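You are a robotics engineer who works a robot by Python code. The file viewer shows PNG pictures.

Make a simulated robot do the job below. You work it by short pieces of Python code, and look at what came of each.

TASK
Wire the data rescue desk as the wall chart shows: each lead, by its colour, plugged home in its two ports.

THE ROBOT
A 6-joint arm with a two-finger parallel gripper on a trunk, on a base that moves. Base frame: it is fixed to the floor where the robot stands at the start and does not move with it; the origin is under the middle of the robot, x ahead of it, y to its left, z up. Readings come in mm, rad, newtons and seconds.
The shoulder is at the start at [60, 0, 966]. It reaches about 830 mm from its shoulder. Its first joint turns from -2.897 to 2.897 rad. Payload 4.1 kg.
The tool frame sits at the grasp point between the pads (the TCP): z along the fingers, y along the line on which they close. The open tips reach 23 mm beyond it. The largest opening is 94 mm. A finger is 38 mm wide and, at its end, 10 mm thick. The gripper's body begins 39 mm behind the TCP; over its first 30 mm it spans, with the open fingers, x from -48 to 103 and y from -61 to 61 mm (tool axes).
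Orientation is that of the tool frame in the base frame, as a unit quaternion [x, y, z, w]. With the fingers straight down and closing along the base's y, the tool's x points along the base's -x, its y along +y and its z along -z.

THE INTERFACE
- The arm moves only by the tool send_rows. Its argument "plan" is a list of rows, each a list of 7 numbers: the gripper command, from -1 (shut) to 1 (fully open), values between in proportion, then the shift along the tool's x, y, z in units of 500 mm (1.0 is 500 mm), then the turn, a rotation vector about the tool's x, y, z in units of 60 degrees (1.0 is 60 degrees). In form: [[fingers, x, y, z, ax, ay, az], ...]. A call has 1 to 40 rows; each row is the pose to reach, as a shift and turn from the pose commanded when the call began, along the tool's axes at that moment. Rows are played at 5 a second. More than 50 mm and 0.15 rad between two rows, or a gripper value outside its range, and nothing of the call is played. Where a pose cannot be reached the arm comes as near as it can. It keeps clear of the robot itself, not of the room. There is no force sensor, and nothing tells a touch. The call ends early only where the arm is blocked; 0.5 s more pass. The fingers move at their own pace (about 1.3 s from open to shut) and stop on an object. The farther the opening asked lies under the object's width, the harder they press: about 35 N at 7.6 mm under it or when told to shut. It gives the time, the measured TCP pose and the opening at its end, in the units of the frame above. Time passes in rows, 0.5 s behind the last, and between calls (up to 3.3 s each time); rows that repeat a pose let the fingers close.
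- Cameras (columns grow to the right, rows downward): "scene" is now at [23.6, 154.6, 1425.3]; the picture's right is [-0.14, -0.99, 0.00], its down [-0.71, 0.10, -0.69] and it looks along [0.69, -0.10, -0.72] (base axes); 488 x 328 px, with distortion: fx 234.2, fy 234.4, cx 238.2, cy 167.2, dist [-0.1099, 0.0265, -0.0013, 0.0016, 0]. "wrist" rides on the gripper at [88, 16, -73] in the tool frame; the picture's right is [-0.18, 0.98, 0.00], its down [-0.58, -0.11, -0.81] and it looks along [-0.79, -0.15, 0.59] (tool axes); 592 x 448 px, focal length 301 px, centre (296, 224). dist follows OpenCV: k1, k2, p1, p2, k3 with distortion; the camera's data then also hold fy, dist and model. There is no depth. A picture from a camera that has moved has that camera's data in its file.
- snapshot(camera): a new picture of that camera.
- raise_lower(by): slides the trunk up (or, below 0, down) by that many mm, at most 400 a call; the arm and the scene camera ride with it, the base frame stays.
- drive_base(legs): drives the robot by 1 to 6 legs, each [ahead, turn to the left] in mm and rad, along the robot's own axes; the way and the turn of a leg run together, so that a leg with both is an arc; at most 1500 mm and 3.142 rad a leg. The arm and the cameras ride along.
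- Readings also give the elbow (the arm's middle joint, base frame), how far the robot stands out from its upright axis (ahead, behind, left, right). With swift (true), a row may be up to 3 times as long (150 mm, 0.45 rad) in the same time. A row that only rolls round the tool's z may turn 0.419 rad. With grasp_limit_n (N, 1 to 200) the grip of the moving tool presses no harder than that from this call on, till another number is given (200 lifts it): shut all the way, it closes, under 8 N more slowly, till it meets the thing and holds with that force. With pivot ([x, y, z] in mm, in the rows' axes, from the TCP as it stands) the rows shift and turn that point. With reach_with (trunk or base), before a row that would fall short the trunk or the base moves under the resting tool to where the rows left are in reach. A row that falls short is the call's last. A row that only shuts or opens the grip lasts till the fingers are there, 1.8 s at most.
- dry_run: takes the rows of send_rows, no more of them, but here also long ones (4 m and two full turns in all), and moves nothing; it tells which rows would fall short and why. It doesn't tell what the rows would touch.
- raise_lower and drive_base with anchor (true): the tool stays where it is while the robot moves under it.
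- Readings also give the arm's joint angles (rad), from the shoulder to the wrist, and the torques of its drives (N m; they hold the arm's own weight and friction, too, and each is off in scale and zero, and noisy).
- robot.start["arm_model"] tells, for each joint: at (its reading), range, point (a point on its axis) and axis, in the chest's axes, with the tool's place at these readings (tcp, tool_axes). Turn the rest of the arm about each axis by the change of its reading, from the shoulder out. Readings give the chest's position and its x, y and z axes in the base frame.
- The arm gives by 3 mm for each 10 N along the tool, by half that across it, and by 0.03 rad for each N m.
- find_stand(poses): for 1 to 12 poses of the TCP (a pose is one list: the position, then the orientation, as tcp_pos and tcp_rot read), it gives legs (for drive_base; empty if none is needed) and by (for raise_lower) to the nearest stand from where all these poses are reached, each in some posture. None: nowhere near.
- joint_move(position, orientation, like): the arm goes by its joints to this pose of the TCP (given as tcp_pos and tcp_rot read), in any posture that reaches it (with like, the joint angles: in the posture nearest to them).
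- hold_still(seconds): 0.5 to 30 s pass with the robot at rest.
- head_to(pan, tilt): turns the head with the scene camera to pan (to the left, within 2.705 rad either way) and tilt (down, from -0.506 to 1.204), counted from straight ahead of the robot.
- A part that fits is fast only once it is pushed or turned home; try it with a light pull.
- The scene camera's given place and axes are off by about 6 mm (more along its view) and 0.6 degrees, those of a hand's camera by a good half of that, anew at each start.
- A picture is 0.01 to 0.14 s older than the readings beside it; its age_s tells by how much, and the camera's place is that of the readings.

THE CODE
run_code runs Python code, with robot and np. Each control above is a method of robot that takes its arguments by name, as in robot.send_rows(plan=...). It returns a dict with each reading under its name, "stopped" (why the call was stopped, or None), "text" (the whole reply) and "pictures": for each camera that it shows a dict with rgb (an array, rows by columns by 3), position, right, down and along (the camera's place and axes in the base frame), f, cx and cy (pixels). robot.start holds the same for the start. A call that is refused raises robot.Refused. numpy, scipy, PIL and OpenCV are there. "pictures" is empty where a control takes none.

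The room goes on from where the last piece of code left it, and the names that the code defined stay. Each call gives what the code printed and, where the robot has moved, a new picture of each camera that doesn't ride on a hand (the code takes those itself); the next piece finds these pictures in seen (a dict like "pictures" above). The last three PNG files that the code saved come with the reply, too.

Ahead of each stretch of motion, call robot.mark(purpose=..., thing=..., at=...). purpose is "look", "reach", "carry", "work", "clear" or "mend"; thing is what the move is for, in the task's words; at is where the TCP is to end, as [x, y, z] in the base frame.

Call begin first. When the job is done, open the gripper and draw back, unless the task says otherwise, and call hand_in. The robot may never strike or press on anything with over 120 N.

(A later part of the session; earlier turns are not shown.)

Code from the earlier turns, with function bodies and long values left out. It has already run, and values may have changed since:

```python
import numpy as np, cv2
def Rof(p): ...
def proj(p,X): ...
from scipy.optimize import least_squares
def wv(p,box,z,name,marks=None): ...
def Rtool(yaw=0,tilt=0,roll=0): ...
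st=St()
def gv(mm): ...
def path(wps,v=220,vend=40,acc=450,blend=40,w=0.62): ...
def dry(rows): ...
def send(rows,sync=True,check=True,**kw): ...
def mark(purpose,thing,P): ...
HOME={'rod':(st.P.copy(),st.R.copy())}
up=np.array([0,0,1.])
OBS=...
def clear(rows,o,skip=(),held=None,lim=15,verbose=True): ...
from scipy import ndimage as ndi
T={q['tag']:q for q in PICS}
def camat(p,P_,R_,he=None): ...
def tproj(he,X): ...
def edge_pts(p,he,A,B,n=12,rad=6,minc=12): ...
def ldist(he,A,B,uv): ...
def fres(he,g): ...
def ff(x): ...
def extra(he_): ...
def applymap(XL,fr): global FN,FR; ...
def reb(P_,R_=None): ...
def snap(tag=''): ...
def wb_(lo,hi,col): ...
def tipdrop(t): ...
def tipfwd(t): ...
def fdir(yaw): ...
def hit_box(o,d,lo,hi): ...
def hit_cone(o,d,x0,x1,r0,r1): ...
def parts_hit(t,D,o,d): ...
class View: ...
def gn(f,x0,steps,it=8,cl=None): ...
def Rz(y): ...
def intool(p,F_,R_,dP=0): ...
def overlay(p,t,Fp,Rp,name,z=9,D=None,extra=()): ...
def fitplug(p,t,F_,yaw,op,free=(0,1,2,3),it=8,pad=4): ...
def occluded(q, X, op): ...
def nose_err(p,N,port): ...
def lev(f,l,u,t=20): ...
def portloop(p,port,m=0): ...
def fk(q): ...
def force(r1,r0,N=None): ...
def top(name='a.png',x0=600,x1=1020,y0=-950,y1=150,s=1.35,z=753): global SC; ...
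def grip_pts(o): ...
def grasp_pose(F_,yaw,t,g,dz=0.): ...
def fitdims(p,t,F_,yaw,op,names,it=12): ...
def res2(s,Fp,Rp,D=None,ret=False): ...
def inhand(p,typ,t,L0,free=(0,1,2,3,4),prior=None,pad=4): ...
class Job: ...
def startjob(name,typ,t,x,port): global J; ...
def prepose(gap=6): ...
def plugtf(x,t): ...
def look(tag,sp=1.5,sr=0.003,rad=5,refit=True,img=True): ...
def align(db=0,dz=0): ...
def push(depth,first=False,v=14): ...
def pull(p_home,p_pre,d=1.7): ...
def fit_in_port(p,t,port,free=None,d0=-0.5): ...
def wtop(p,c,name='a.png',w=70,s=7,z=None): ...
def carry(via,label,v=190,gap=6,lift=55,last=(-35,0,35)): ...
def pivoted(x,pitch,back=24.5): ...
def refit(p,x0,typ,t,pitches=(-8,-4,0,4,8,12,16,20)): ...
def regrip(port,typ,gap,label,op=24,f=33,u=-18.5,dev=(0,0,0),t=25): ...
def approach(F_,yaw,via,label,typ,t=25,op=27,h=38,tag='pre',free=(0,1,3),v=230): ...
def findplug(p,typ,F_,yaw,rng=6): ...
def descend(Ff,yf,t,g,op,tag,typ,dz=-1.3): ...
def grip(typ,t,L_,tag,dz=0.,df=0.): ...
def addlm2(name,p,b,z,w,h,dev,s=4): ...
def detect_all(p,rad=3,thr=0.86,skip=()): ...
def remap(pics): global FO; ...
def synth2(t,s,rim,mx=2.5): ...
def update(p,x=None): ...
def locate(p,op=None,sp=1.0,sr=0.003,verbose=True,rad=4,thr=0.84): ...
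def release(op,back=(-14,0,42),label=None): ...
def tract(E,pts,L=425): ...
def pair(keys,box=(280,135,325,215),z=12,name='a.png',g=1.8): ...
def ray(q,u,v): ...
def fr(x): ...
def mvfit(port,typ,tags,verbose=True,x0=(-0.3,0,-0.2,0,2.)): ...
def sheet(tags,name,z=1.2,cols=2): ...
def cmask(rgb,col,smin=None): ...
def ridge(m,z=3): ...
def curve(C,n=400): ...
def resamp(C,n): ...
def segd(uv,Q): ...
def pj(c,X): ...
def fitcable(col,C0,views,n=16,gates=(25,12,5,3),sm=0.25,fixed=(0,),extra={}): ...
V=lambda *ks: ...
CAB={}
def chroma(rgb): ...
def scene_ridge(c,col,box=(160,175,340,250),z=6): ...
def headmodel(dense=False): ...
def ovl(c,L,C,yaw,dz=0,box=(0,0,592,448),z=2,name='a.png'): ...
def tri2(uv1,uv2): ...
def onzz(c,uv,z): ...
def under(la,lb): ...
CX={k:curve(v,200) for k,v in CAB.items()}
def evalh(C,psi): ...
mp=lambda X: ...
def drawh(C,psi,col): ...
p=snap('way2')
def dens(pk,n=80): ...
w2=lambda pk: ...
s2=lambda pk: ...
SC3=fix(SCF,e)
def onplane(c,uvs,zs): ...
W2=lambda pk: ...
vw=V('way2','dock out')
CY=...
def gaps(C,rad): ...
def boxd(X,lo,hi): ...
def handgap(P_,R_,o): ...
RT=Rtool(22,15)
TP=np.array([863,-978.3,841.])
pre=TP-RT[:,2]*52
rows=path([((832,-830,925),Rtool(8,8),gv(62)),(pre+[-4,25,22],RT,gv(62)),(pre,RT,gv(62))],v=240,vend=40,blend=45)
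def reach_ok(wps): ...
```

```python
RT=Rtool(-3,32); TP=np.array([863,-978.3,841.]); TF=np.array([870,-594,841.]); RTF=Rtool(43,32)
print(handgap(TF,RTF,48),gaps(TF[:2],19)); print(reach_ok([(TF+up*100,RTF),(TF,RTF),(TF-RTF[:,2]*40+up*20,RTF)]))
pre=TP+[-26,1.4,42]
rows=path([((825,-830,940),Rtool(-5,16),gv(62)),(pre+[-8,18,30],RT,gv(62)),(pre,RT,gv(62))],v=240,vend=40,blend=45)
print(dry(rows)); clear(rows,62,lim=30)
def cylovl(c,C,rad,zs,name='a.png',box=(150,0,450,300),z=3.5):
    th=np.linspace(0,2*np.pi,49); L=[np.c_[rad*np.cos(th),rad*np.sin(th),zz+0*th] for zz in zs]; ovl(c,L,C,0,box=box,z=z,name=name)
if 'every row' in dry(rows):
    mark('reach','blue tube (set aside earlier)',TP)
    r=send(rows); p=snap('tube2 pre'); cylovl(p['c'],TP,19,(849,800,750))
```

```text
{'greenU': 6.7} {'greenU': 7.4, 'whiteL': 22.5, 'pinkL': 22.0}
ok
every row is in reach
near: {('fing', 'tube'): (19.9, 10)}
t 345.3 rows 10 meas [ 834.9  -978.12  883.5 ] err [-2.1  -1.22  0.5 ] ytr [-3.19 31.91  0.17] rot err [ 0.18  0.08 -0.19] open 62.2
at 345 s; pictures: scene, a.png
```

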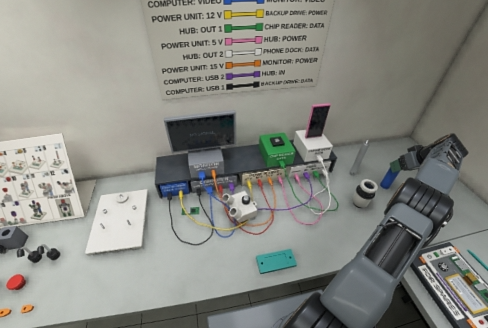

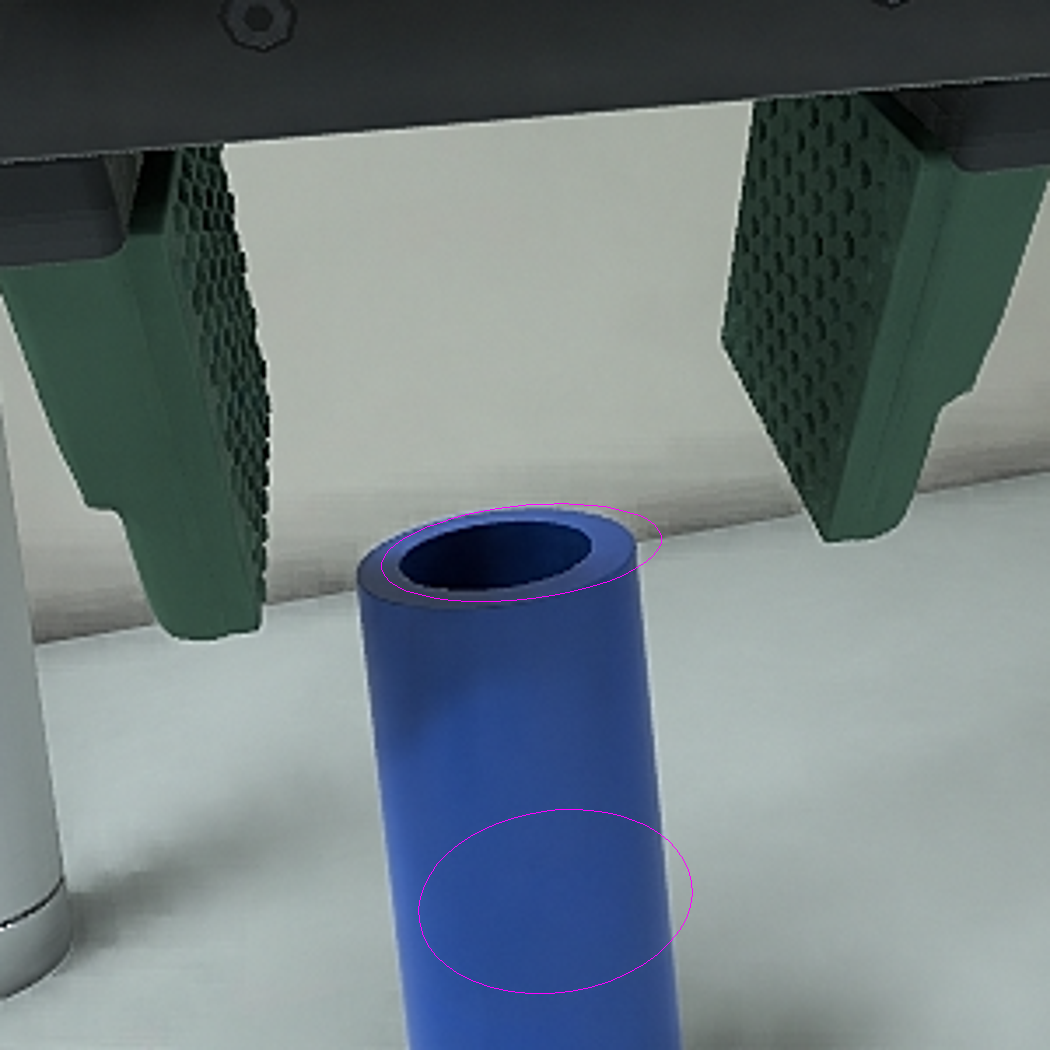

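```python
def fitcyl(c,C0,rad,vr,thr=None,mask=None,z0=800):
    """vertical cylinder from its two side edges in a mask"""
    pts=[]
    for v in vr:
        row=ndi.gaussian_filter1d(mask[v].astype(float),0.7); u0=int(round(np.interp(v,*proj(c,np.array([[C0[0],C0[1],zz] for zz in (750,930)])).T[::-1])))
        if row[u0]<0.5: continue
        l=u0
        while row[l]>0.5: l-=1
        h=u0
        while row[h]>0.5: h+=1
        pts+= [(l+(0.5-row[l])/(row[l+1]-row[l]),v),(h-(0.5-row[h])/(row[h-1]-row[h]),v)]
    pts=np.array(pts); D=(Rof(c)@np.c_[(pts-[296,224])/301.3,np.ones(len(pts))].T).T[:,:2]; D/=np.linalg.norm(D,axis=1)[:,None]
    f=lambda C:abs((C[0]-c['position'][0])*D[:,1]-(C[1]-c['position'][1])*D[:,0])-rad
    s_=least_squares(f,np.array(C0[:2],float),loss='soft_l1',f_scale=.3); return s_.x,np.sqrt((s_.fun**2).mean())
print(fitcyl(p['c'],(863,-975),19,range(10,115,5),mask=cmask(p['rgb'],'blue',90)))
q=T['tube at']; cq=camat(q,*HOME['tube']); print('home',fitcyl(cq,(876,-559),19,range(10,200,5),mask=cmask(q['rgb'],'blue',90)))
TP=np.array([863.5,-976,841.]); r0=st.r
r=send(path([(TP+[-8,0.4,14],RT,gv(62)),(TP,RT,gv(62))],v=90,vend=15,blend=10)); print(force(r,r0))
p=snap('tube2 at'); C,e=fitcyl(p['c'],TP,19,range(10,200,5),mask=cmask(p['rgb'],'blue',90)); print(C,e); cylovl(p['c'],C,19,(849,800,750))
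```

```text
(array([ 865.35, -975.19]), np.float64(0.13992033759904063))
home (array([ 874.63, -558.69]), np.float64(0.20496143439716122))
t 346.6 rows 4 meas [ 863.   -975.06  841.3 ] err [-0.5   0.94  0.3 ] ytr [-3.22 31.9   0.06] rot err [ 0.07  0.1  -0.22] open 62.2
[-0.17  0.02  0.35]
[ 863.75 -976.19] 0.13780895095327944
at 347 s; pictures: scene, a.png
```

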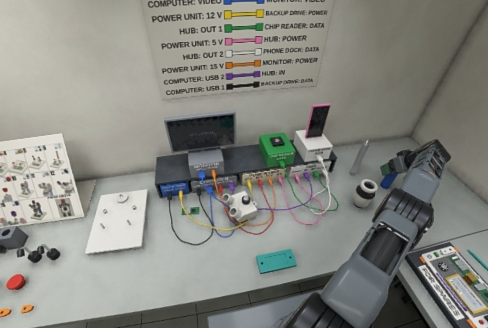

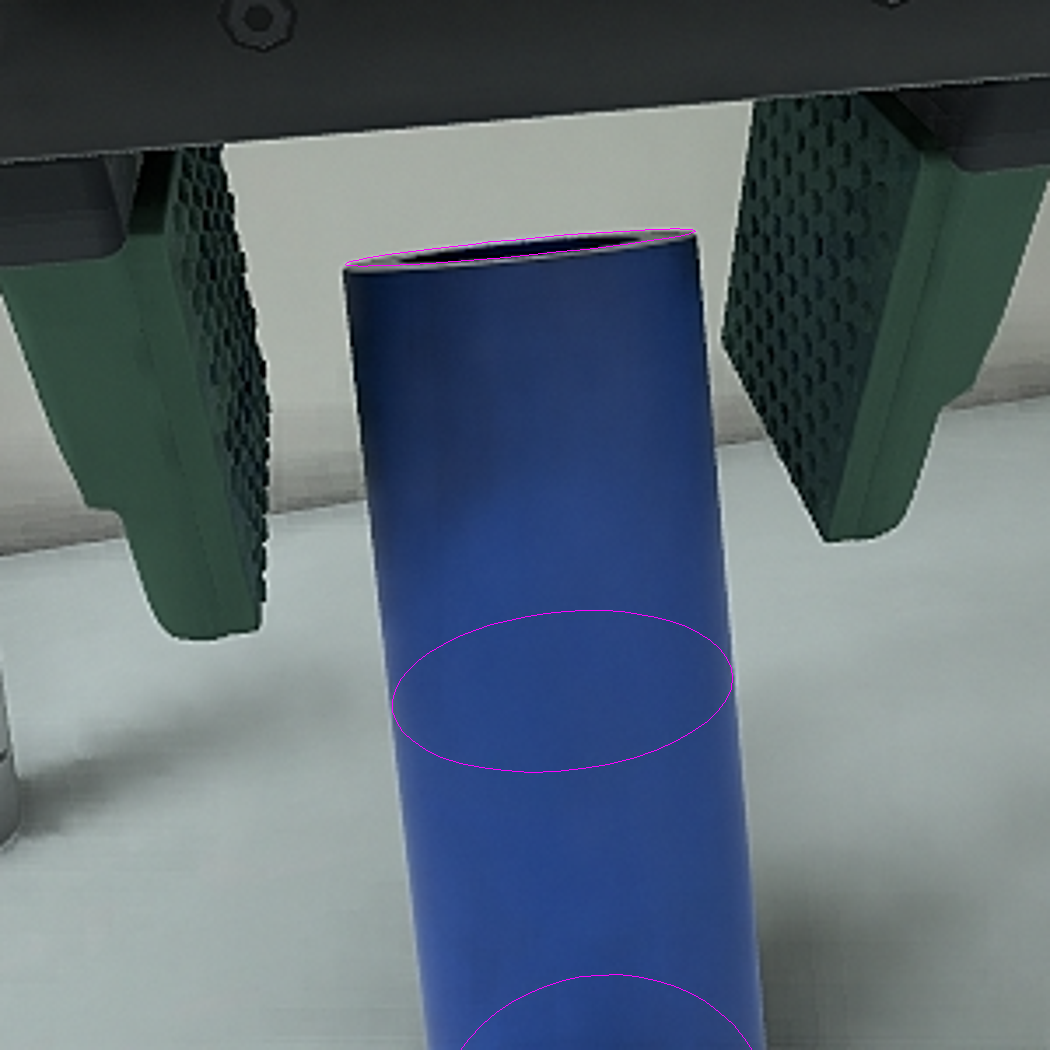

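```python
r=send([(st.P,st.R,-1.0)]); pg=snap('tube2 grip'); print(fitcyl(pg['c'],TP,19,range(10,110,5),mask=cmask(pg['rgb'],'blue',90)))
assert 34<r['opening']<40
th=np.linspace(0,2*np.pi,13)[:-1]; heldT=np.vstack([np.c_[19*np.cos(th),19*np.sin(th),zz-841+0*th] for zz in np.linspace(749.6,849,6)])@RT
rows=path([(TP+[-5,10,62],RT,-1),((848,-915,958),Rtool(-2,32),-1),((858,-760,958),Rtool(20,32),-1),((870,-594,952),RTF,-1),((870,-594,866),RTF,-1)],v=200,vend=30,blend=30)
c=clear(rows,38,skip=('tube',),held=heldT,lim=30); print(dry(rows))
def cabgap(rows,o,rad,ztcp):
    best={}
    seq=[(st.P,st.R)]+[x[:2] for x in rows]
    for i in range(1,len(seq)):
        for t in (.33,.67,1):
            P_=seq[i-1][0]*(1-t)+seq[i][0]*t
            for k,v in handgap(P_,seq[i][1],o).items(): best['hand',k]=min(best.get(('hand',k),99),v)
            if rad:
                for k,X in CY.items():
                    d=np.hypot(np.maximum(np.linalg.norm(X[:,:2]-P_[:2],axis=1)-rad,0),np.maximum(P_[2]-(ztcp-749.6)-X[:,2],0)).min()-1.7
                    if d<25: best['held',k]=round(min(best.get(('held',k),99),float(d)),1)
    return best
cg=cabgap(rows,38,19,841); print(cg)
if all(v[0]>8 or k[1]=='table' for k,v in c.items()) and min(cg.values())>4:
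    mark('carry','blue tube back to its place',TF)
    r=send(rows); rh=r; p=snap('tube2 hover'); locate(p,sp=3,rad=5); wv(p,(0,0,592,300),2.4,'a.png')
```

```text
t 347.5 rows 1 meas [ 863.1  -975.09  840.8 ] err [-0.4   0.91 -0.2 ] ytr [-3.22 31.9   0.06] rot err [ 0.07  0.1  -0.22] open 37.6
(array([ 863.84, -976.34]), np.float64(0.13306749431421908))
near: {('held', 'lens'): (18.6, 7), ('held', 'table'): (5.1, 1)}
every row is in reach
{('held', 'greenU'): 7.4}
t 351.2 rows 16 meas [ 869.64 -595.85  866.7 ] err [-0.36 -1.85  0.7 ] ytr [42.56 32.18  0.05] rot err [ 0.16 -0.1  -0.44] open 37.6
located tube2 hover 10 rms 0.10 dev [-0.5  -2.55 -0.82] [-0.08 -0.09 -0.16]
at 351 s; pictures: scene, a.png
```

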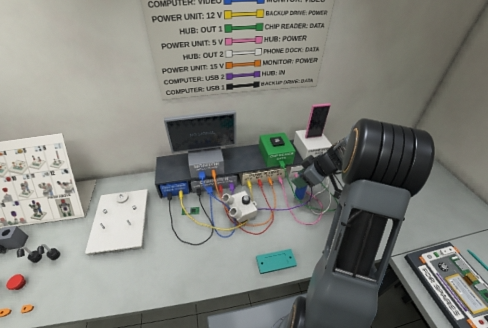

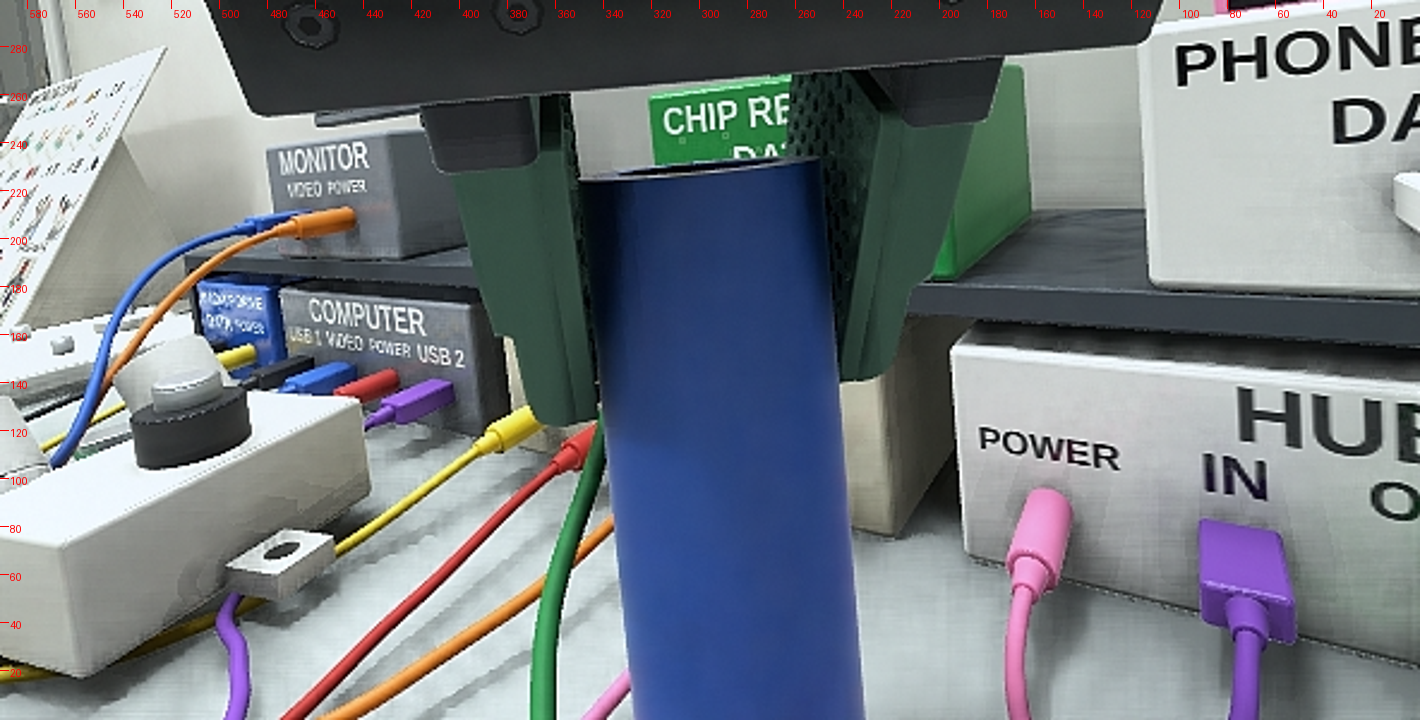

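```python
print(fitcyl(p['c'],TF,19,range(5,60,4),mask=cmask(p['rgb'],'blue',90)),fitcyl(p['c'],TF,19,range(60,110,4),mask=cmask(p['rgb'],'blue',90)))
TF=np.array([870.3,-592.5,839.8])
r=send(path([(TF,RTF,-1)],v=50,vend=10)); print('F',force(r,rh,N=np.zeros(3)))
p=snap('tube2 down'); locate(p,sp=3,rad=5); wv(p,(0,0,592,300),2.4,'a.png')
print(fitcyl(p['c'],TF,19,range(5,60,4),mask=cmask(p['rgb'],'blue',90)),fitcyl(p['c'],TF,19,range(60,110,4),mask=cmask(p['rgb'],'blue',90)))
pair(['tube2 grip','tube2 down'],box=(220,0,380,250),z=4,name='b.png',g=1)
```

```text
(array([ 871.05, -595.83]), np.float64(0.21390391465047742)) (array([ 870.58, -596.22]), np.float64(0.15041688786288282))
t 352.1 rows 3 meas [ 870.35 -591.02  841.2 ] err [0.05 1.48 1.4 ] ytr [42.61 32.14  0.2 ] rot err [ 0.24  0.03 -0.39] open 37.6
F [-0.36  0.44 -0.17]
located tube2 down 8 rms 0.05 dev [ 0.07 -2.    0.37] [-0.02  0.01 -0.2 ]
(array([ 872.81, -593.18]), np.float64(0.35730506958902997)) (array([ 871.71, -593.98]), np.float64(0.15990721429178775))
at 352 s; pictures: scene, a.png, b.png
```

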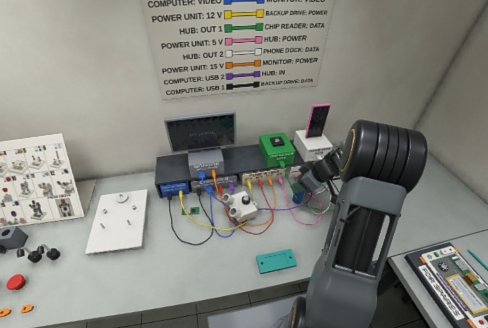

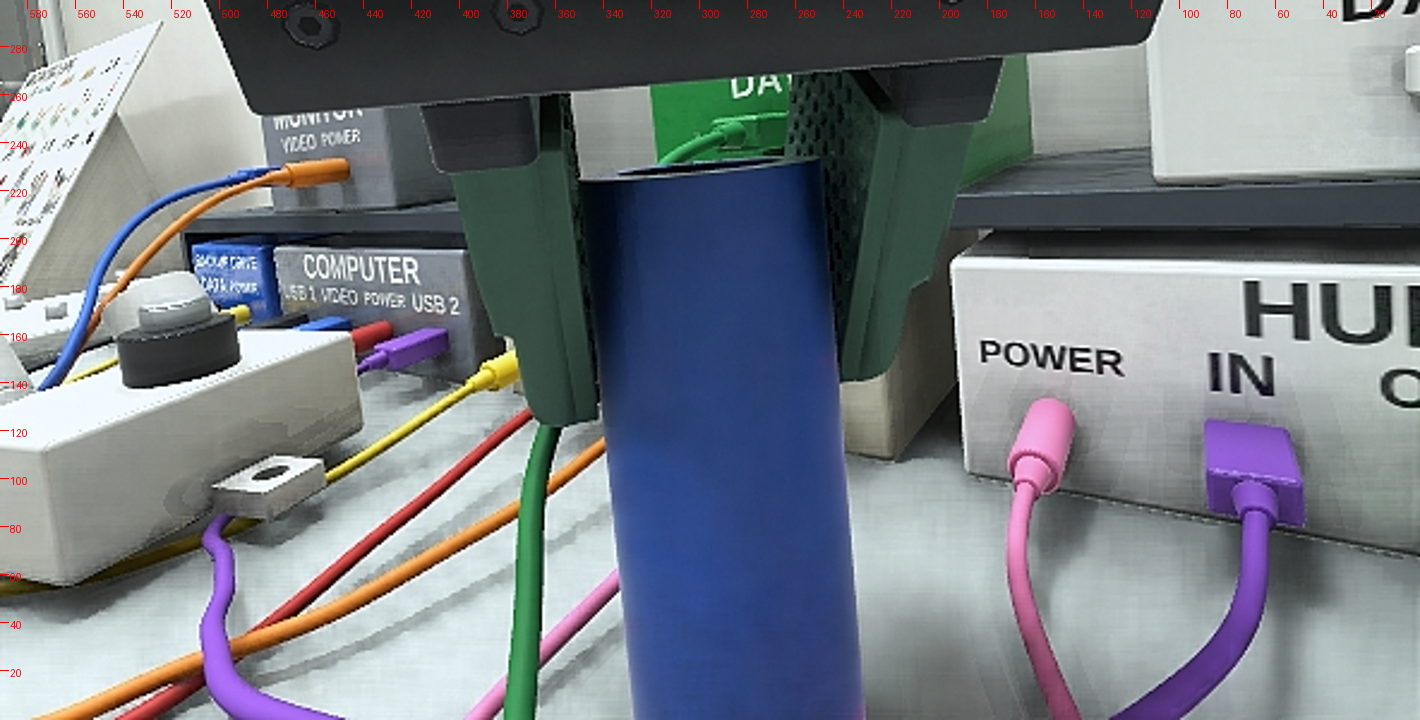

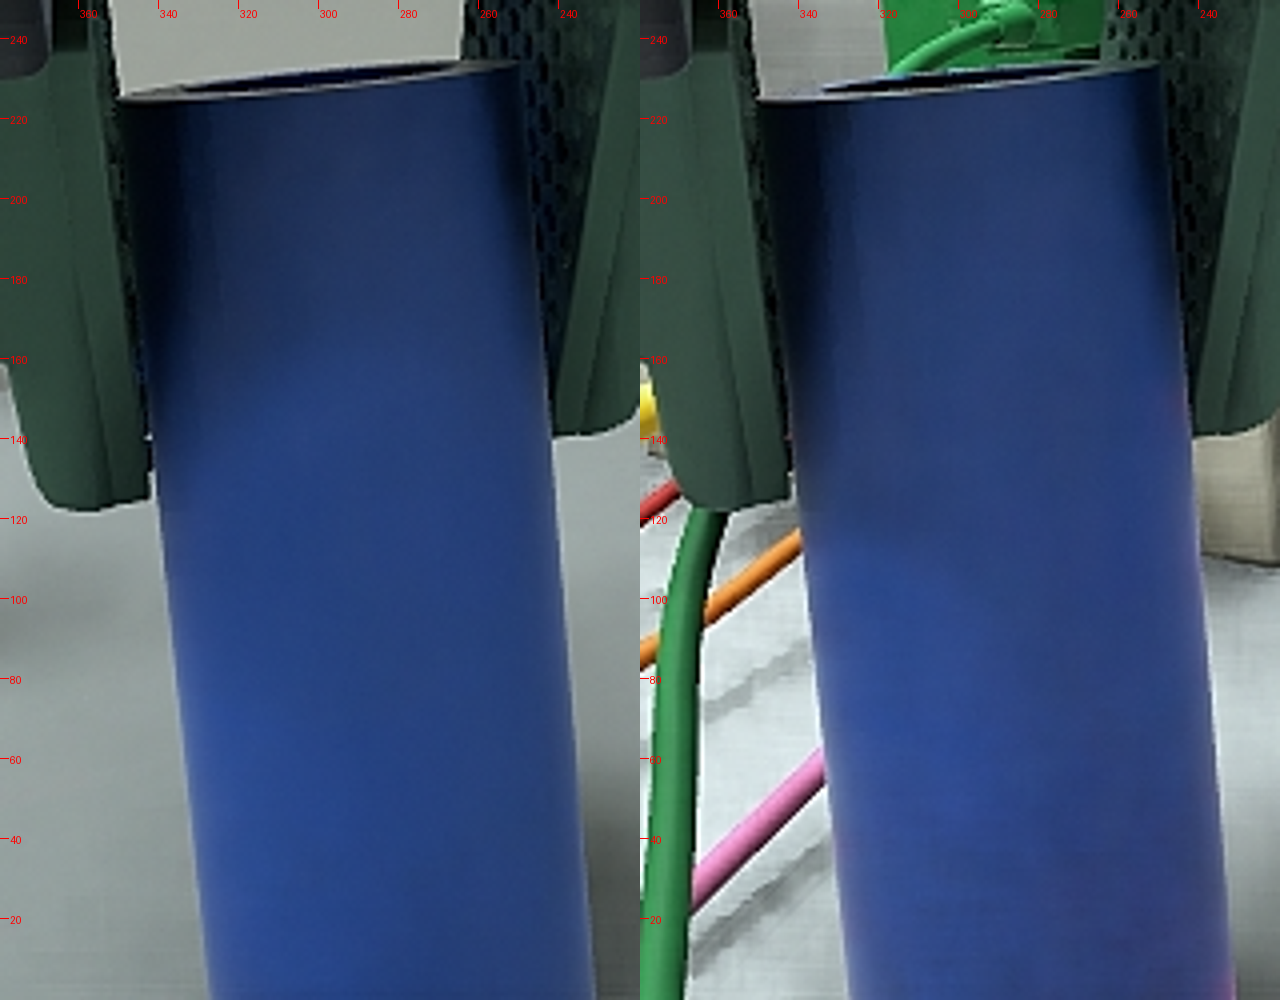

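```python
r1=send([(TF-up*1.3,RTF,-1)]); print('F',force(r1,r,N=np.zeros(3)))
mark('clear','blue tube',TF+up*60)
r=send([(st.P,RTF,gv(49))])
p=snap('tube2 open'); locate(p,sp=3,rad=5); pair(['tube2 down','tube2 open'],box=(200,0,400,250),z=3.4,name='a.png',g=1)
print(fitcyl(p['c'],TF,19,range(5,100,4),mask=cmask(p['rgb'],'blue',90)),fitcyl(p['c'],TF,19,range(100,190,4),mask=cmask(p['rgb'],'blue',90)))
```

```text
t 352.4 rows 1 meas [ 870.35 -591.02  841.1 ] err [0.05 1.48 2.6 ] ytr [42.56 32.18  0.05] rot err [ 0.16 -0.1  -0.44] open 37.6
F [ 2.78 -0.03 -5.37]
t 353.2 rows 1 meas [ 870.84 -592.35  838.5 ] err [0.54 0.15 0.  ] ytr [42.56 32.18  0.05] rot err [ 0.16 -0.1  -0.44] open 48.6
located tube2 open 7 rms 0.05 dev [-0.15 -1.98 -0.2 ] [-0.14  0.01 -0.19]
(array([ 872.63, -593.42]), np.float64(0.17987648499582976)) (array([ 872.87, -593.35]), np.float64(0.3801530616272749))
at 353 s; pictures: scene, a.png
```

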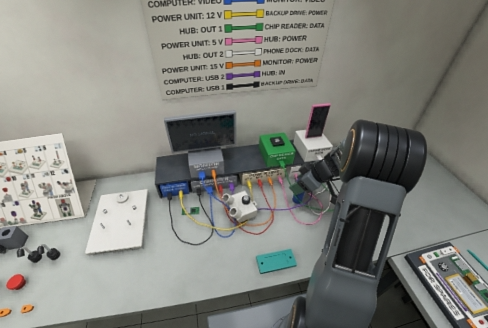

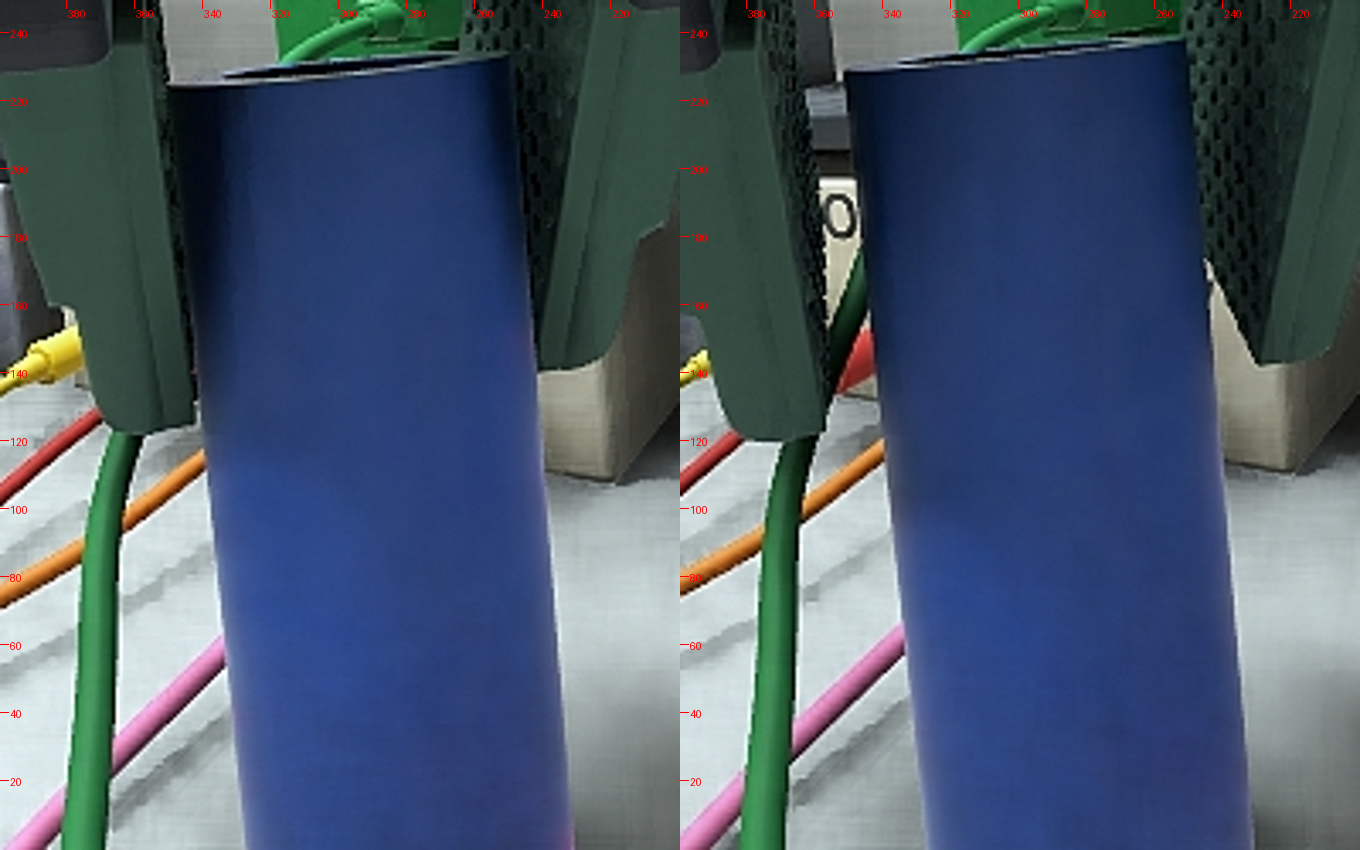

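```python
OBS['tube']=('cyl',872.7,-593.4,19,849)
RR=Rtool(-40,20); RP=np.array([951,-880,894.5]); fw=Rz(-40)@[1,0,0]
pre=RP-fw*46+up*18
rows1=path([(st.P+up*58,RTF,gv(49)),((865,-690,935),Rtool(5,25),gv(56)),(pre-fw*25+up*14,RR,gv(56)),(pre,RR,gv(56))],v=230,vend=40,blend=30)
c=clear(rows1,49,lim=30); print(cabgap(rows1,49,0,0)); print(dry(rows1))
r=send(rows1[:3]+rows1[3:]) if all(v[0]>4 for v in c.values()) else None
p=snap('rod2 pre'); cylovl(p['c'],RP,12.5,(914,860,800))
```

```text
near: {('fing', 'rod'): (18.8, 17), ('fing', 'tube'): (3.2, 1), ('body', 'tube'): (25.2, 1)}
{('hand', 'greenU'): 8.7}
every row is in reach
at 353 s; pictures: scene, a.png
```

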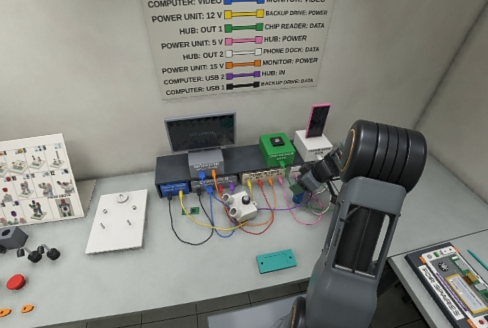

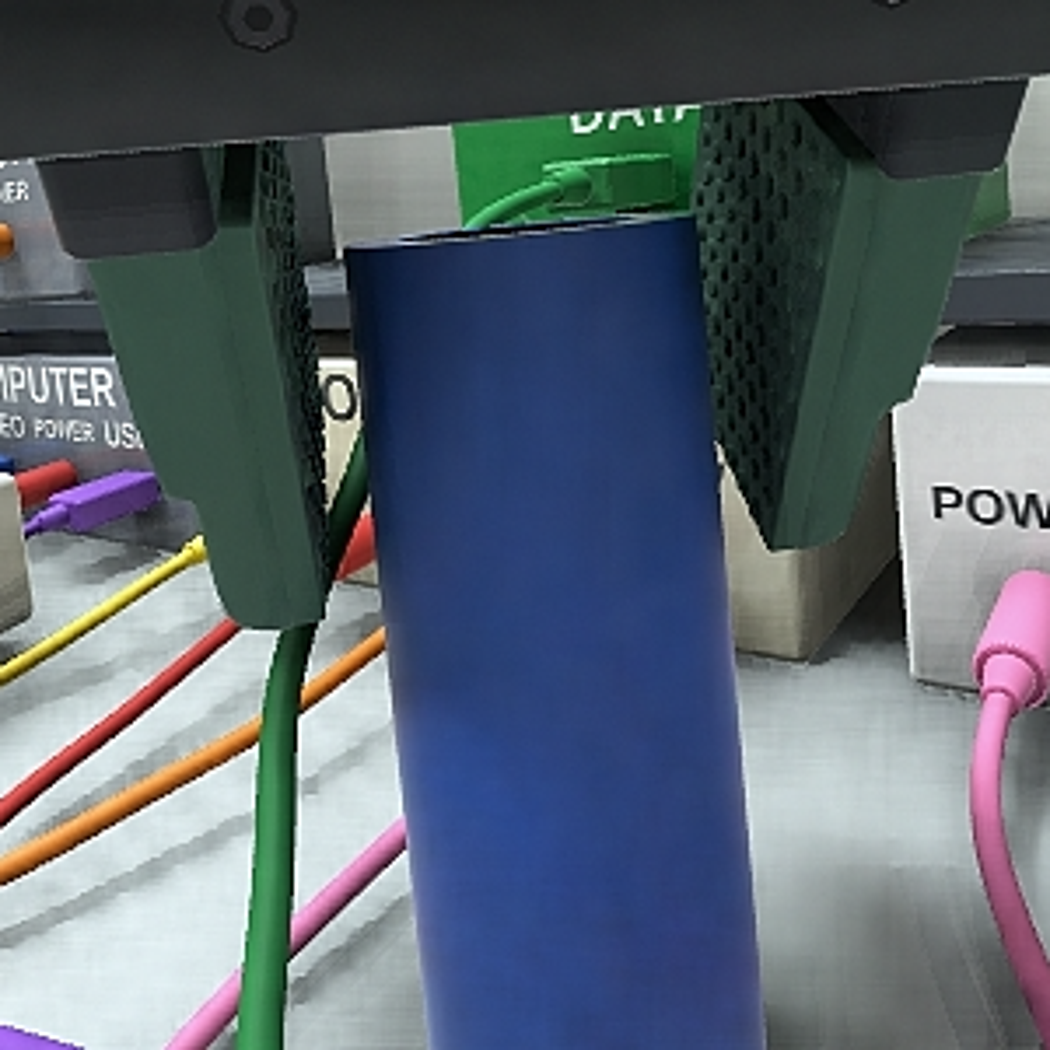

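```python
r=send(rows1[:0]+rows1) if False else None
mark('reach','metal rod (set aside earlier)',RP)
r=send(rows1)
p=snap('rod2 pre'); cylovl(p['c'],RP,12.5,(914,860,800)); top('b.png',700,1000,-820,-220,2.4)
```

```text
t 357.1 rows 17 meas [ 915.06 -852.1   913.9 ] err [-0.7  -1.66  1.4 ] ytr [-40.29  20.01   0.15] rot err [ 0.11 -0.1  -0.29] open 55.4
at 357 s; pictures: scene, a.png, b.png
```

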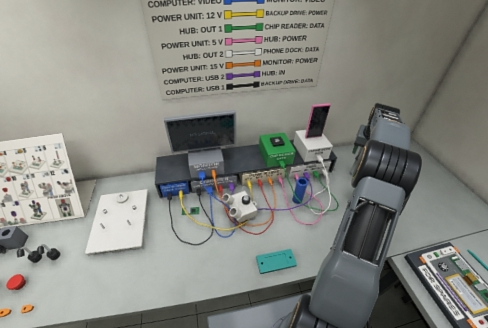

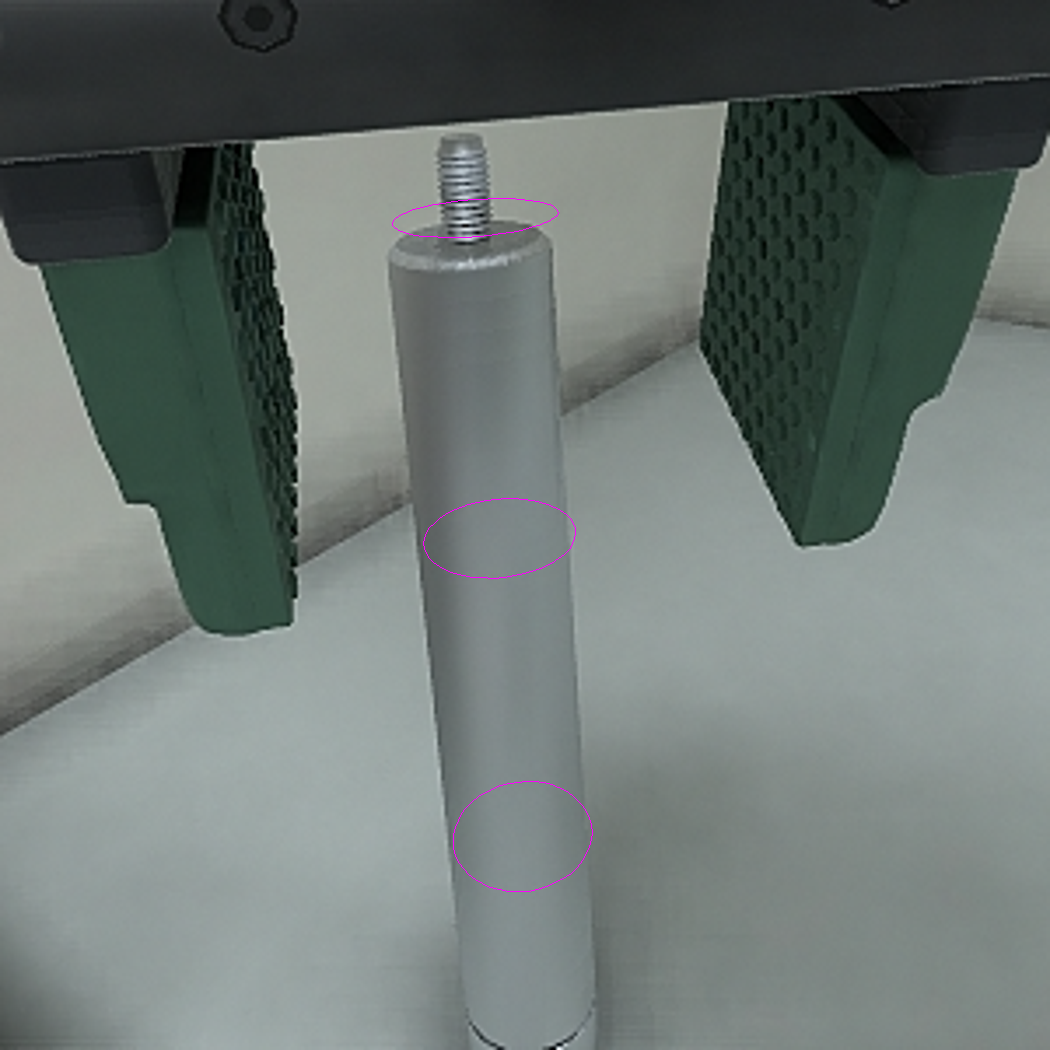

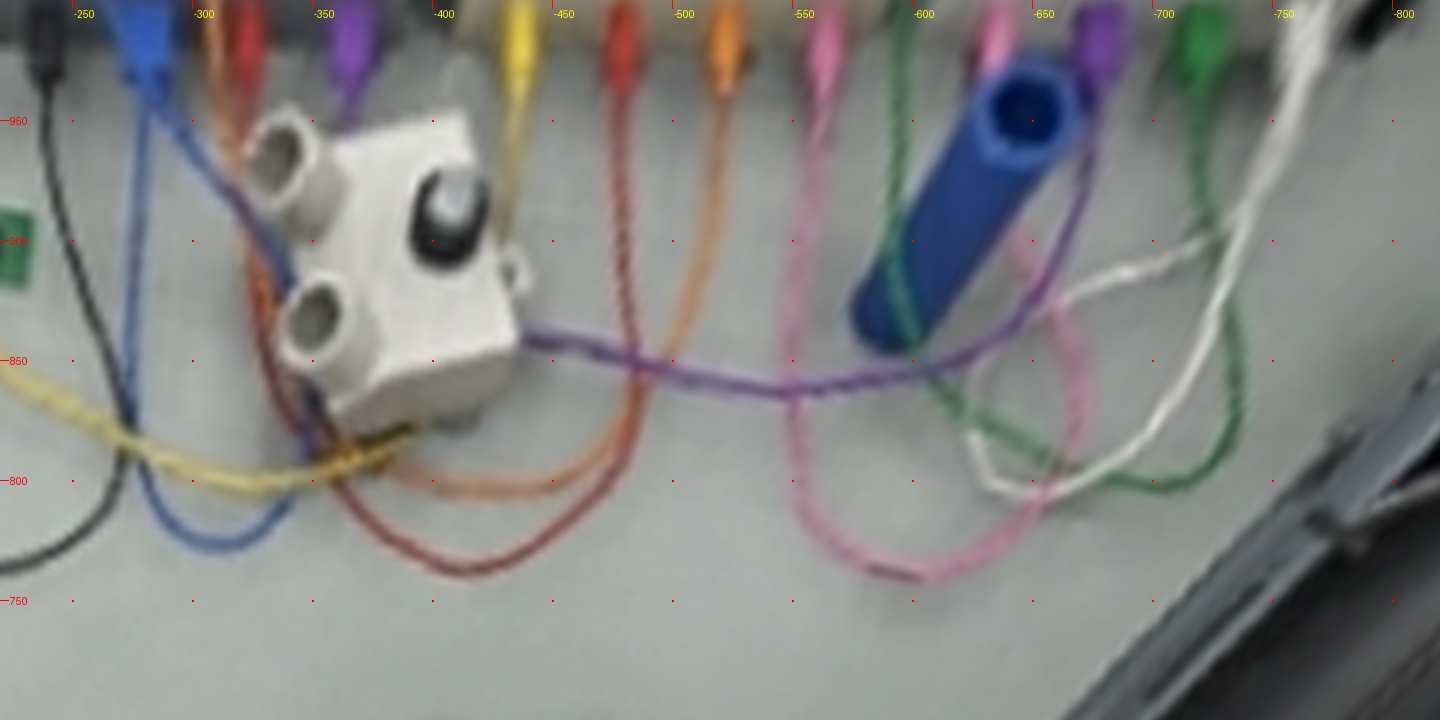

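```python
RP=np.array([951.3,-879.9,893.3]); r0=st.r
r=send(path([(RP-fw*14+up*3,RR,gv(50)),(RP,RR,gv(50))],v=90,vend=15,blend=10)); print(force(r,r0))
p=snap('rod2 at'); cylovl(p['c'],RP,12.5,(909,860,820)); pair(['rod park','rod2 at'] if 'c' in T['rod park'] else ['rod2 at'],box=(200,0,400,280),z=3.4,name='b.png',g=1)
```

```text
t 358.3 rows 4 meas [ 950.84 -880.63  893.7 ] err [-0.46 -0.73  0.4 ] ytr [-40.28  19.88   0.24] rot err [ 0.26 -0.06 -0.28] open 49.5
[-0.95  1.01  2.12]
at 358 s; pictures: scene, a.png, b.png
```

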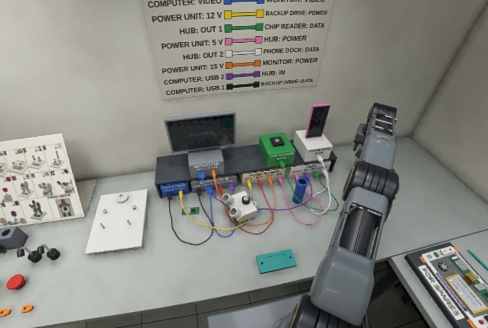

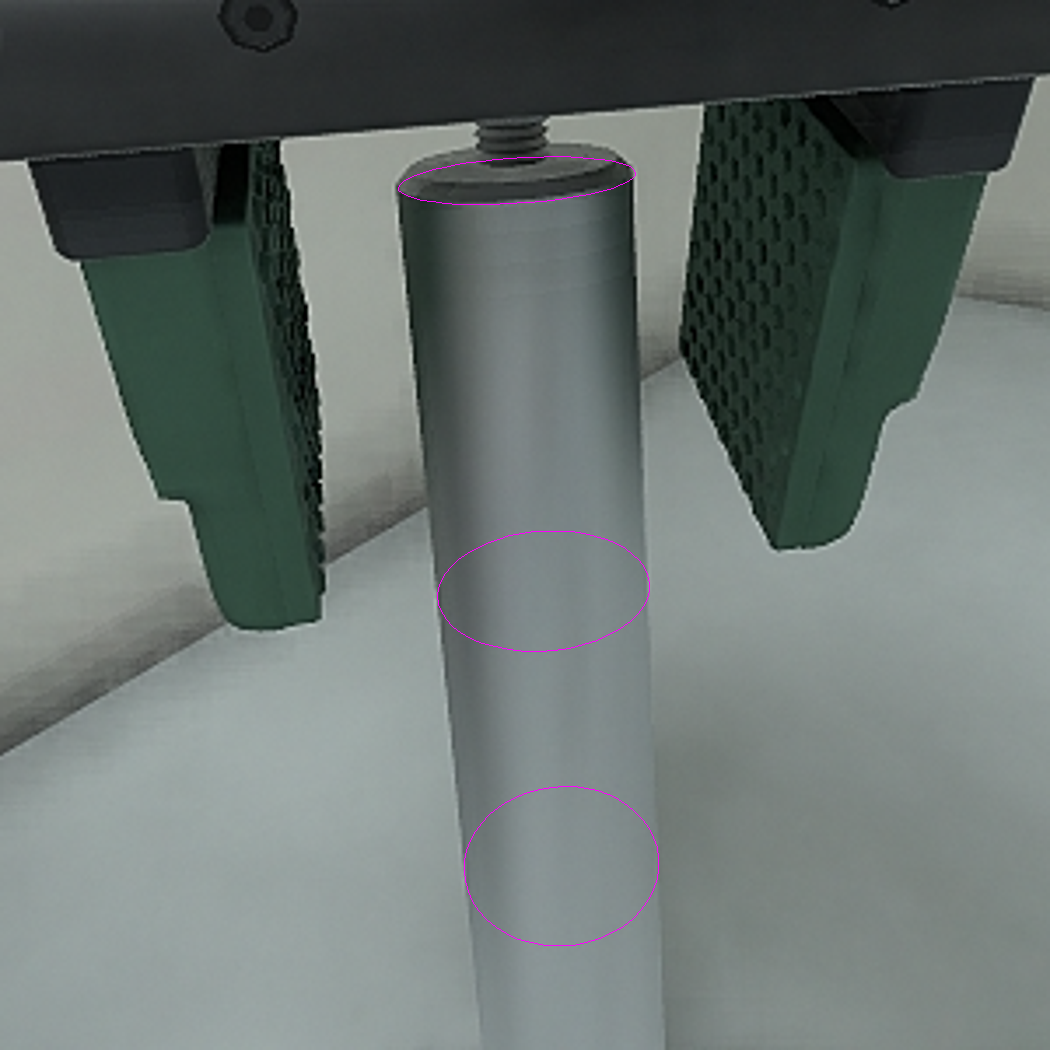

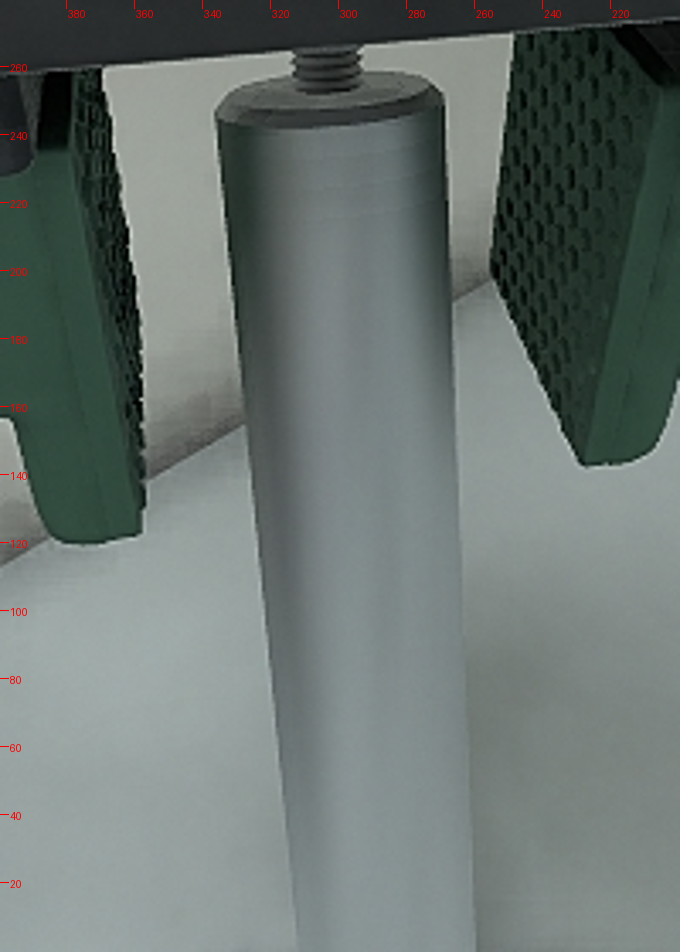

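```python
r=send([(st.P,st.R,-1.0)]); pg=snap('rod2 grip'); rg=r
assert 21<r['opening']<27
RDF=np.array([907.5,-681.2,893.3]); RRF=Rtool(0,20)
heldR=np.vstack([np.c_[12.5*np.cos(th),12.5*np.sin(th),zz-893.3+0*th] for zz in np.linspace(749.6,909,9)])@RR
rows=path([(RP+[-6,6,45],RR,-1),((912,-790,1008),Rtool(-22,20),-1),((902,-679,1012),RRF,-1),(RDF+[-1,1,70],RRF,-1),(RDF+up*29,RRF,-1)],v=190,vend=30,blend=22)
c=clear(rows,25,skip=('rod',),held=heldR,lim=30); t=dry(rows); print(t); cg=cabgap(rows,25,12.5,893.3); print(cg)
if 'every row' in t and all(v[0]>8 or k[1]=='table' for k,v in c.items()) and min(cg.values())>3:
    mark('carry','metal rod back to its place',RDF)
    r=send(rows); rh=r; p=snap('rod2 hover'); locate(p,sp=3,rad=5); wv(p,(0,0,592,300),2.4,'a.png')
```

```text
t 359.4 rows 1 meas [ 950.9  -881.07  894.2 ] err [-0.4  -1.17  0.9 ] ytr [-40.29  20.01   0.15] rot err [ 0.11 -0.1  -0.29] open 24.6
near: {('held', 'table'): (5.0, 1)}
every row is in reach
{('held', 'whiteU'): 5.0, ('held', 'purple'): 9.0, ('held', 'greenR'): 20.0}
t 362.2 rows 12 meas [ 907.81 -681.01  922.5 ] err [0.31 0.19 0.2 ] ytr [-0.08 19.86  0.09] rot err [ 0.09  0.14 -0.08] open 24.6
located rod2 hover 14 rms 0.04 dev [-0.12 -0.26 -0.22] [0.08 0.23 0.09]
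at 362 s; pictures: scene, a.png
```

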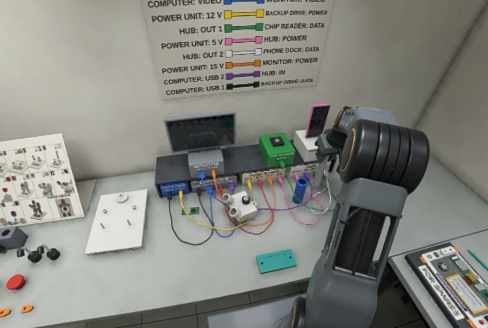

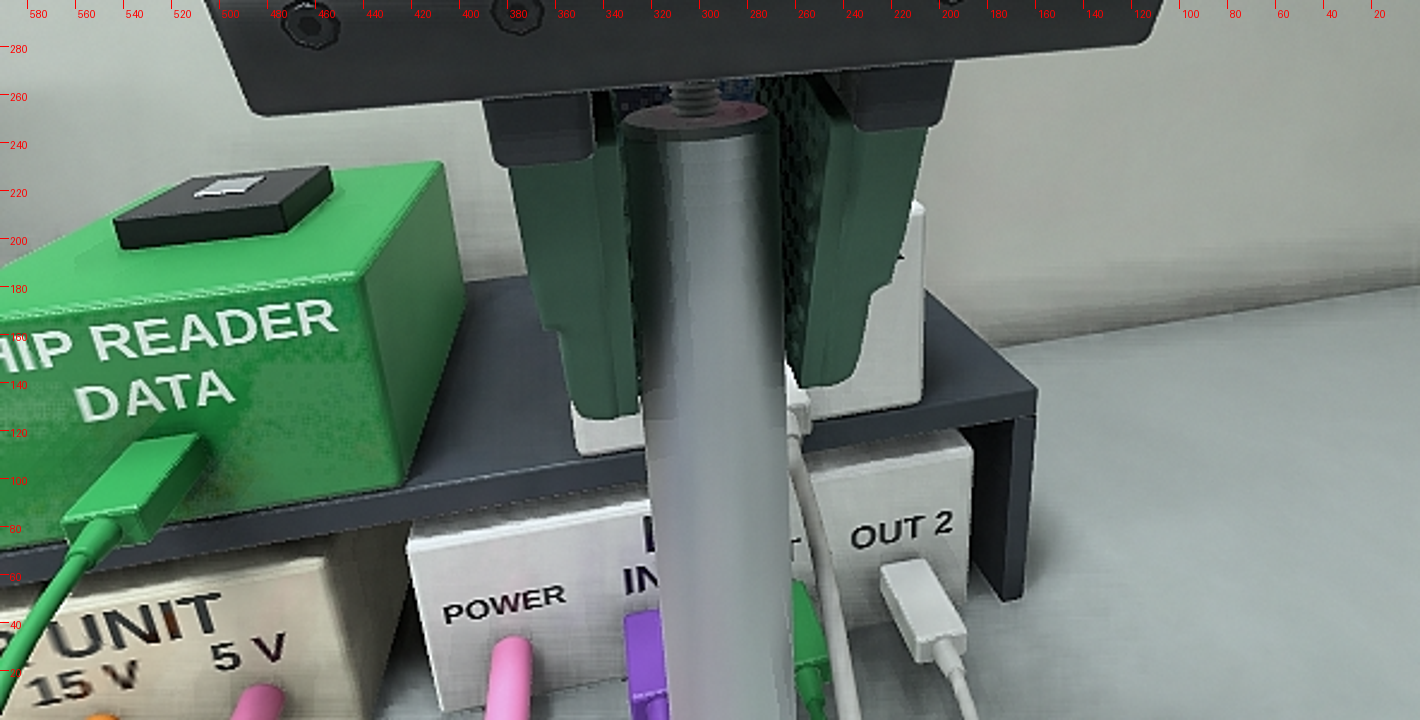

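```python
vw=V('way2','way1','tube2 down','tube2 hover')
Cp_=fitcable('purple',CAB['purpleR'][:6],vw,n=7,gates=(20,8,4)); CY['purple']=curve(Cp_,200)
for C in [(907.5,-681.5),(907.5,-682.5),(909,-682.5),(905,-681.5)]: print(C,gaps(np.array(C),12.5))
pair(['rod2 grip','rod2 hover'],box=(240,0,360,280),z=3.6,name='a.png',g=1)
wv(T['tube2 down'],(20,0,200,150),5,'b.png',marks=proj(T['tube2 down']['c'],CY['purple'][::10]))
```

```text
purple {'way2': (182, 0.18), 'way1': (105, 0.38), 'tube2 down': (149, 0.88), 'tube2 hover': (72, 1.2)}
[[ 940. -667.  770.]
 [ 917. -665.  769.]
 [ 896. -660.  770.]
 [ 876. -652.  774.]
 [ 859. -645.  786.]
 [ 841. -634.  794.]
 [ 825. -624.  805.]]
(907.5, -681.5) {'greenR': 16.0, 'whiteU': 5.6, 'whiteL': 10.8, 'purple': 3.6}
(907.5, -682.5) {'greenR': 15.1, 'whiteU': 4.6, 'whiteL': 10.5, 'purple': 4.6}
(909, -682.5) {'greenR': 14.6, 'whiteU': 4.7, 'whiteL': 11.9, 'purple': 4.3}
(905, -681.5) {'greenR': 16.8, 'whiteU': 5.3, 'whiteL': 8.4, 'purple': 4.2}
at 362 s; pictures: a.png, b.png
```

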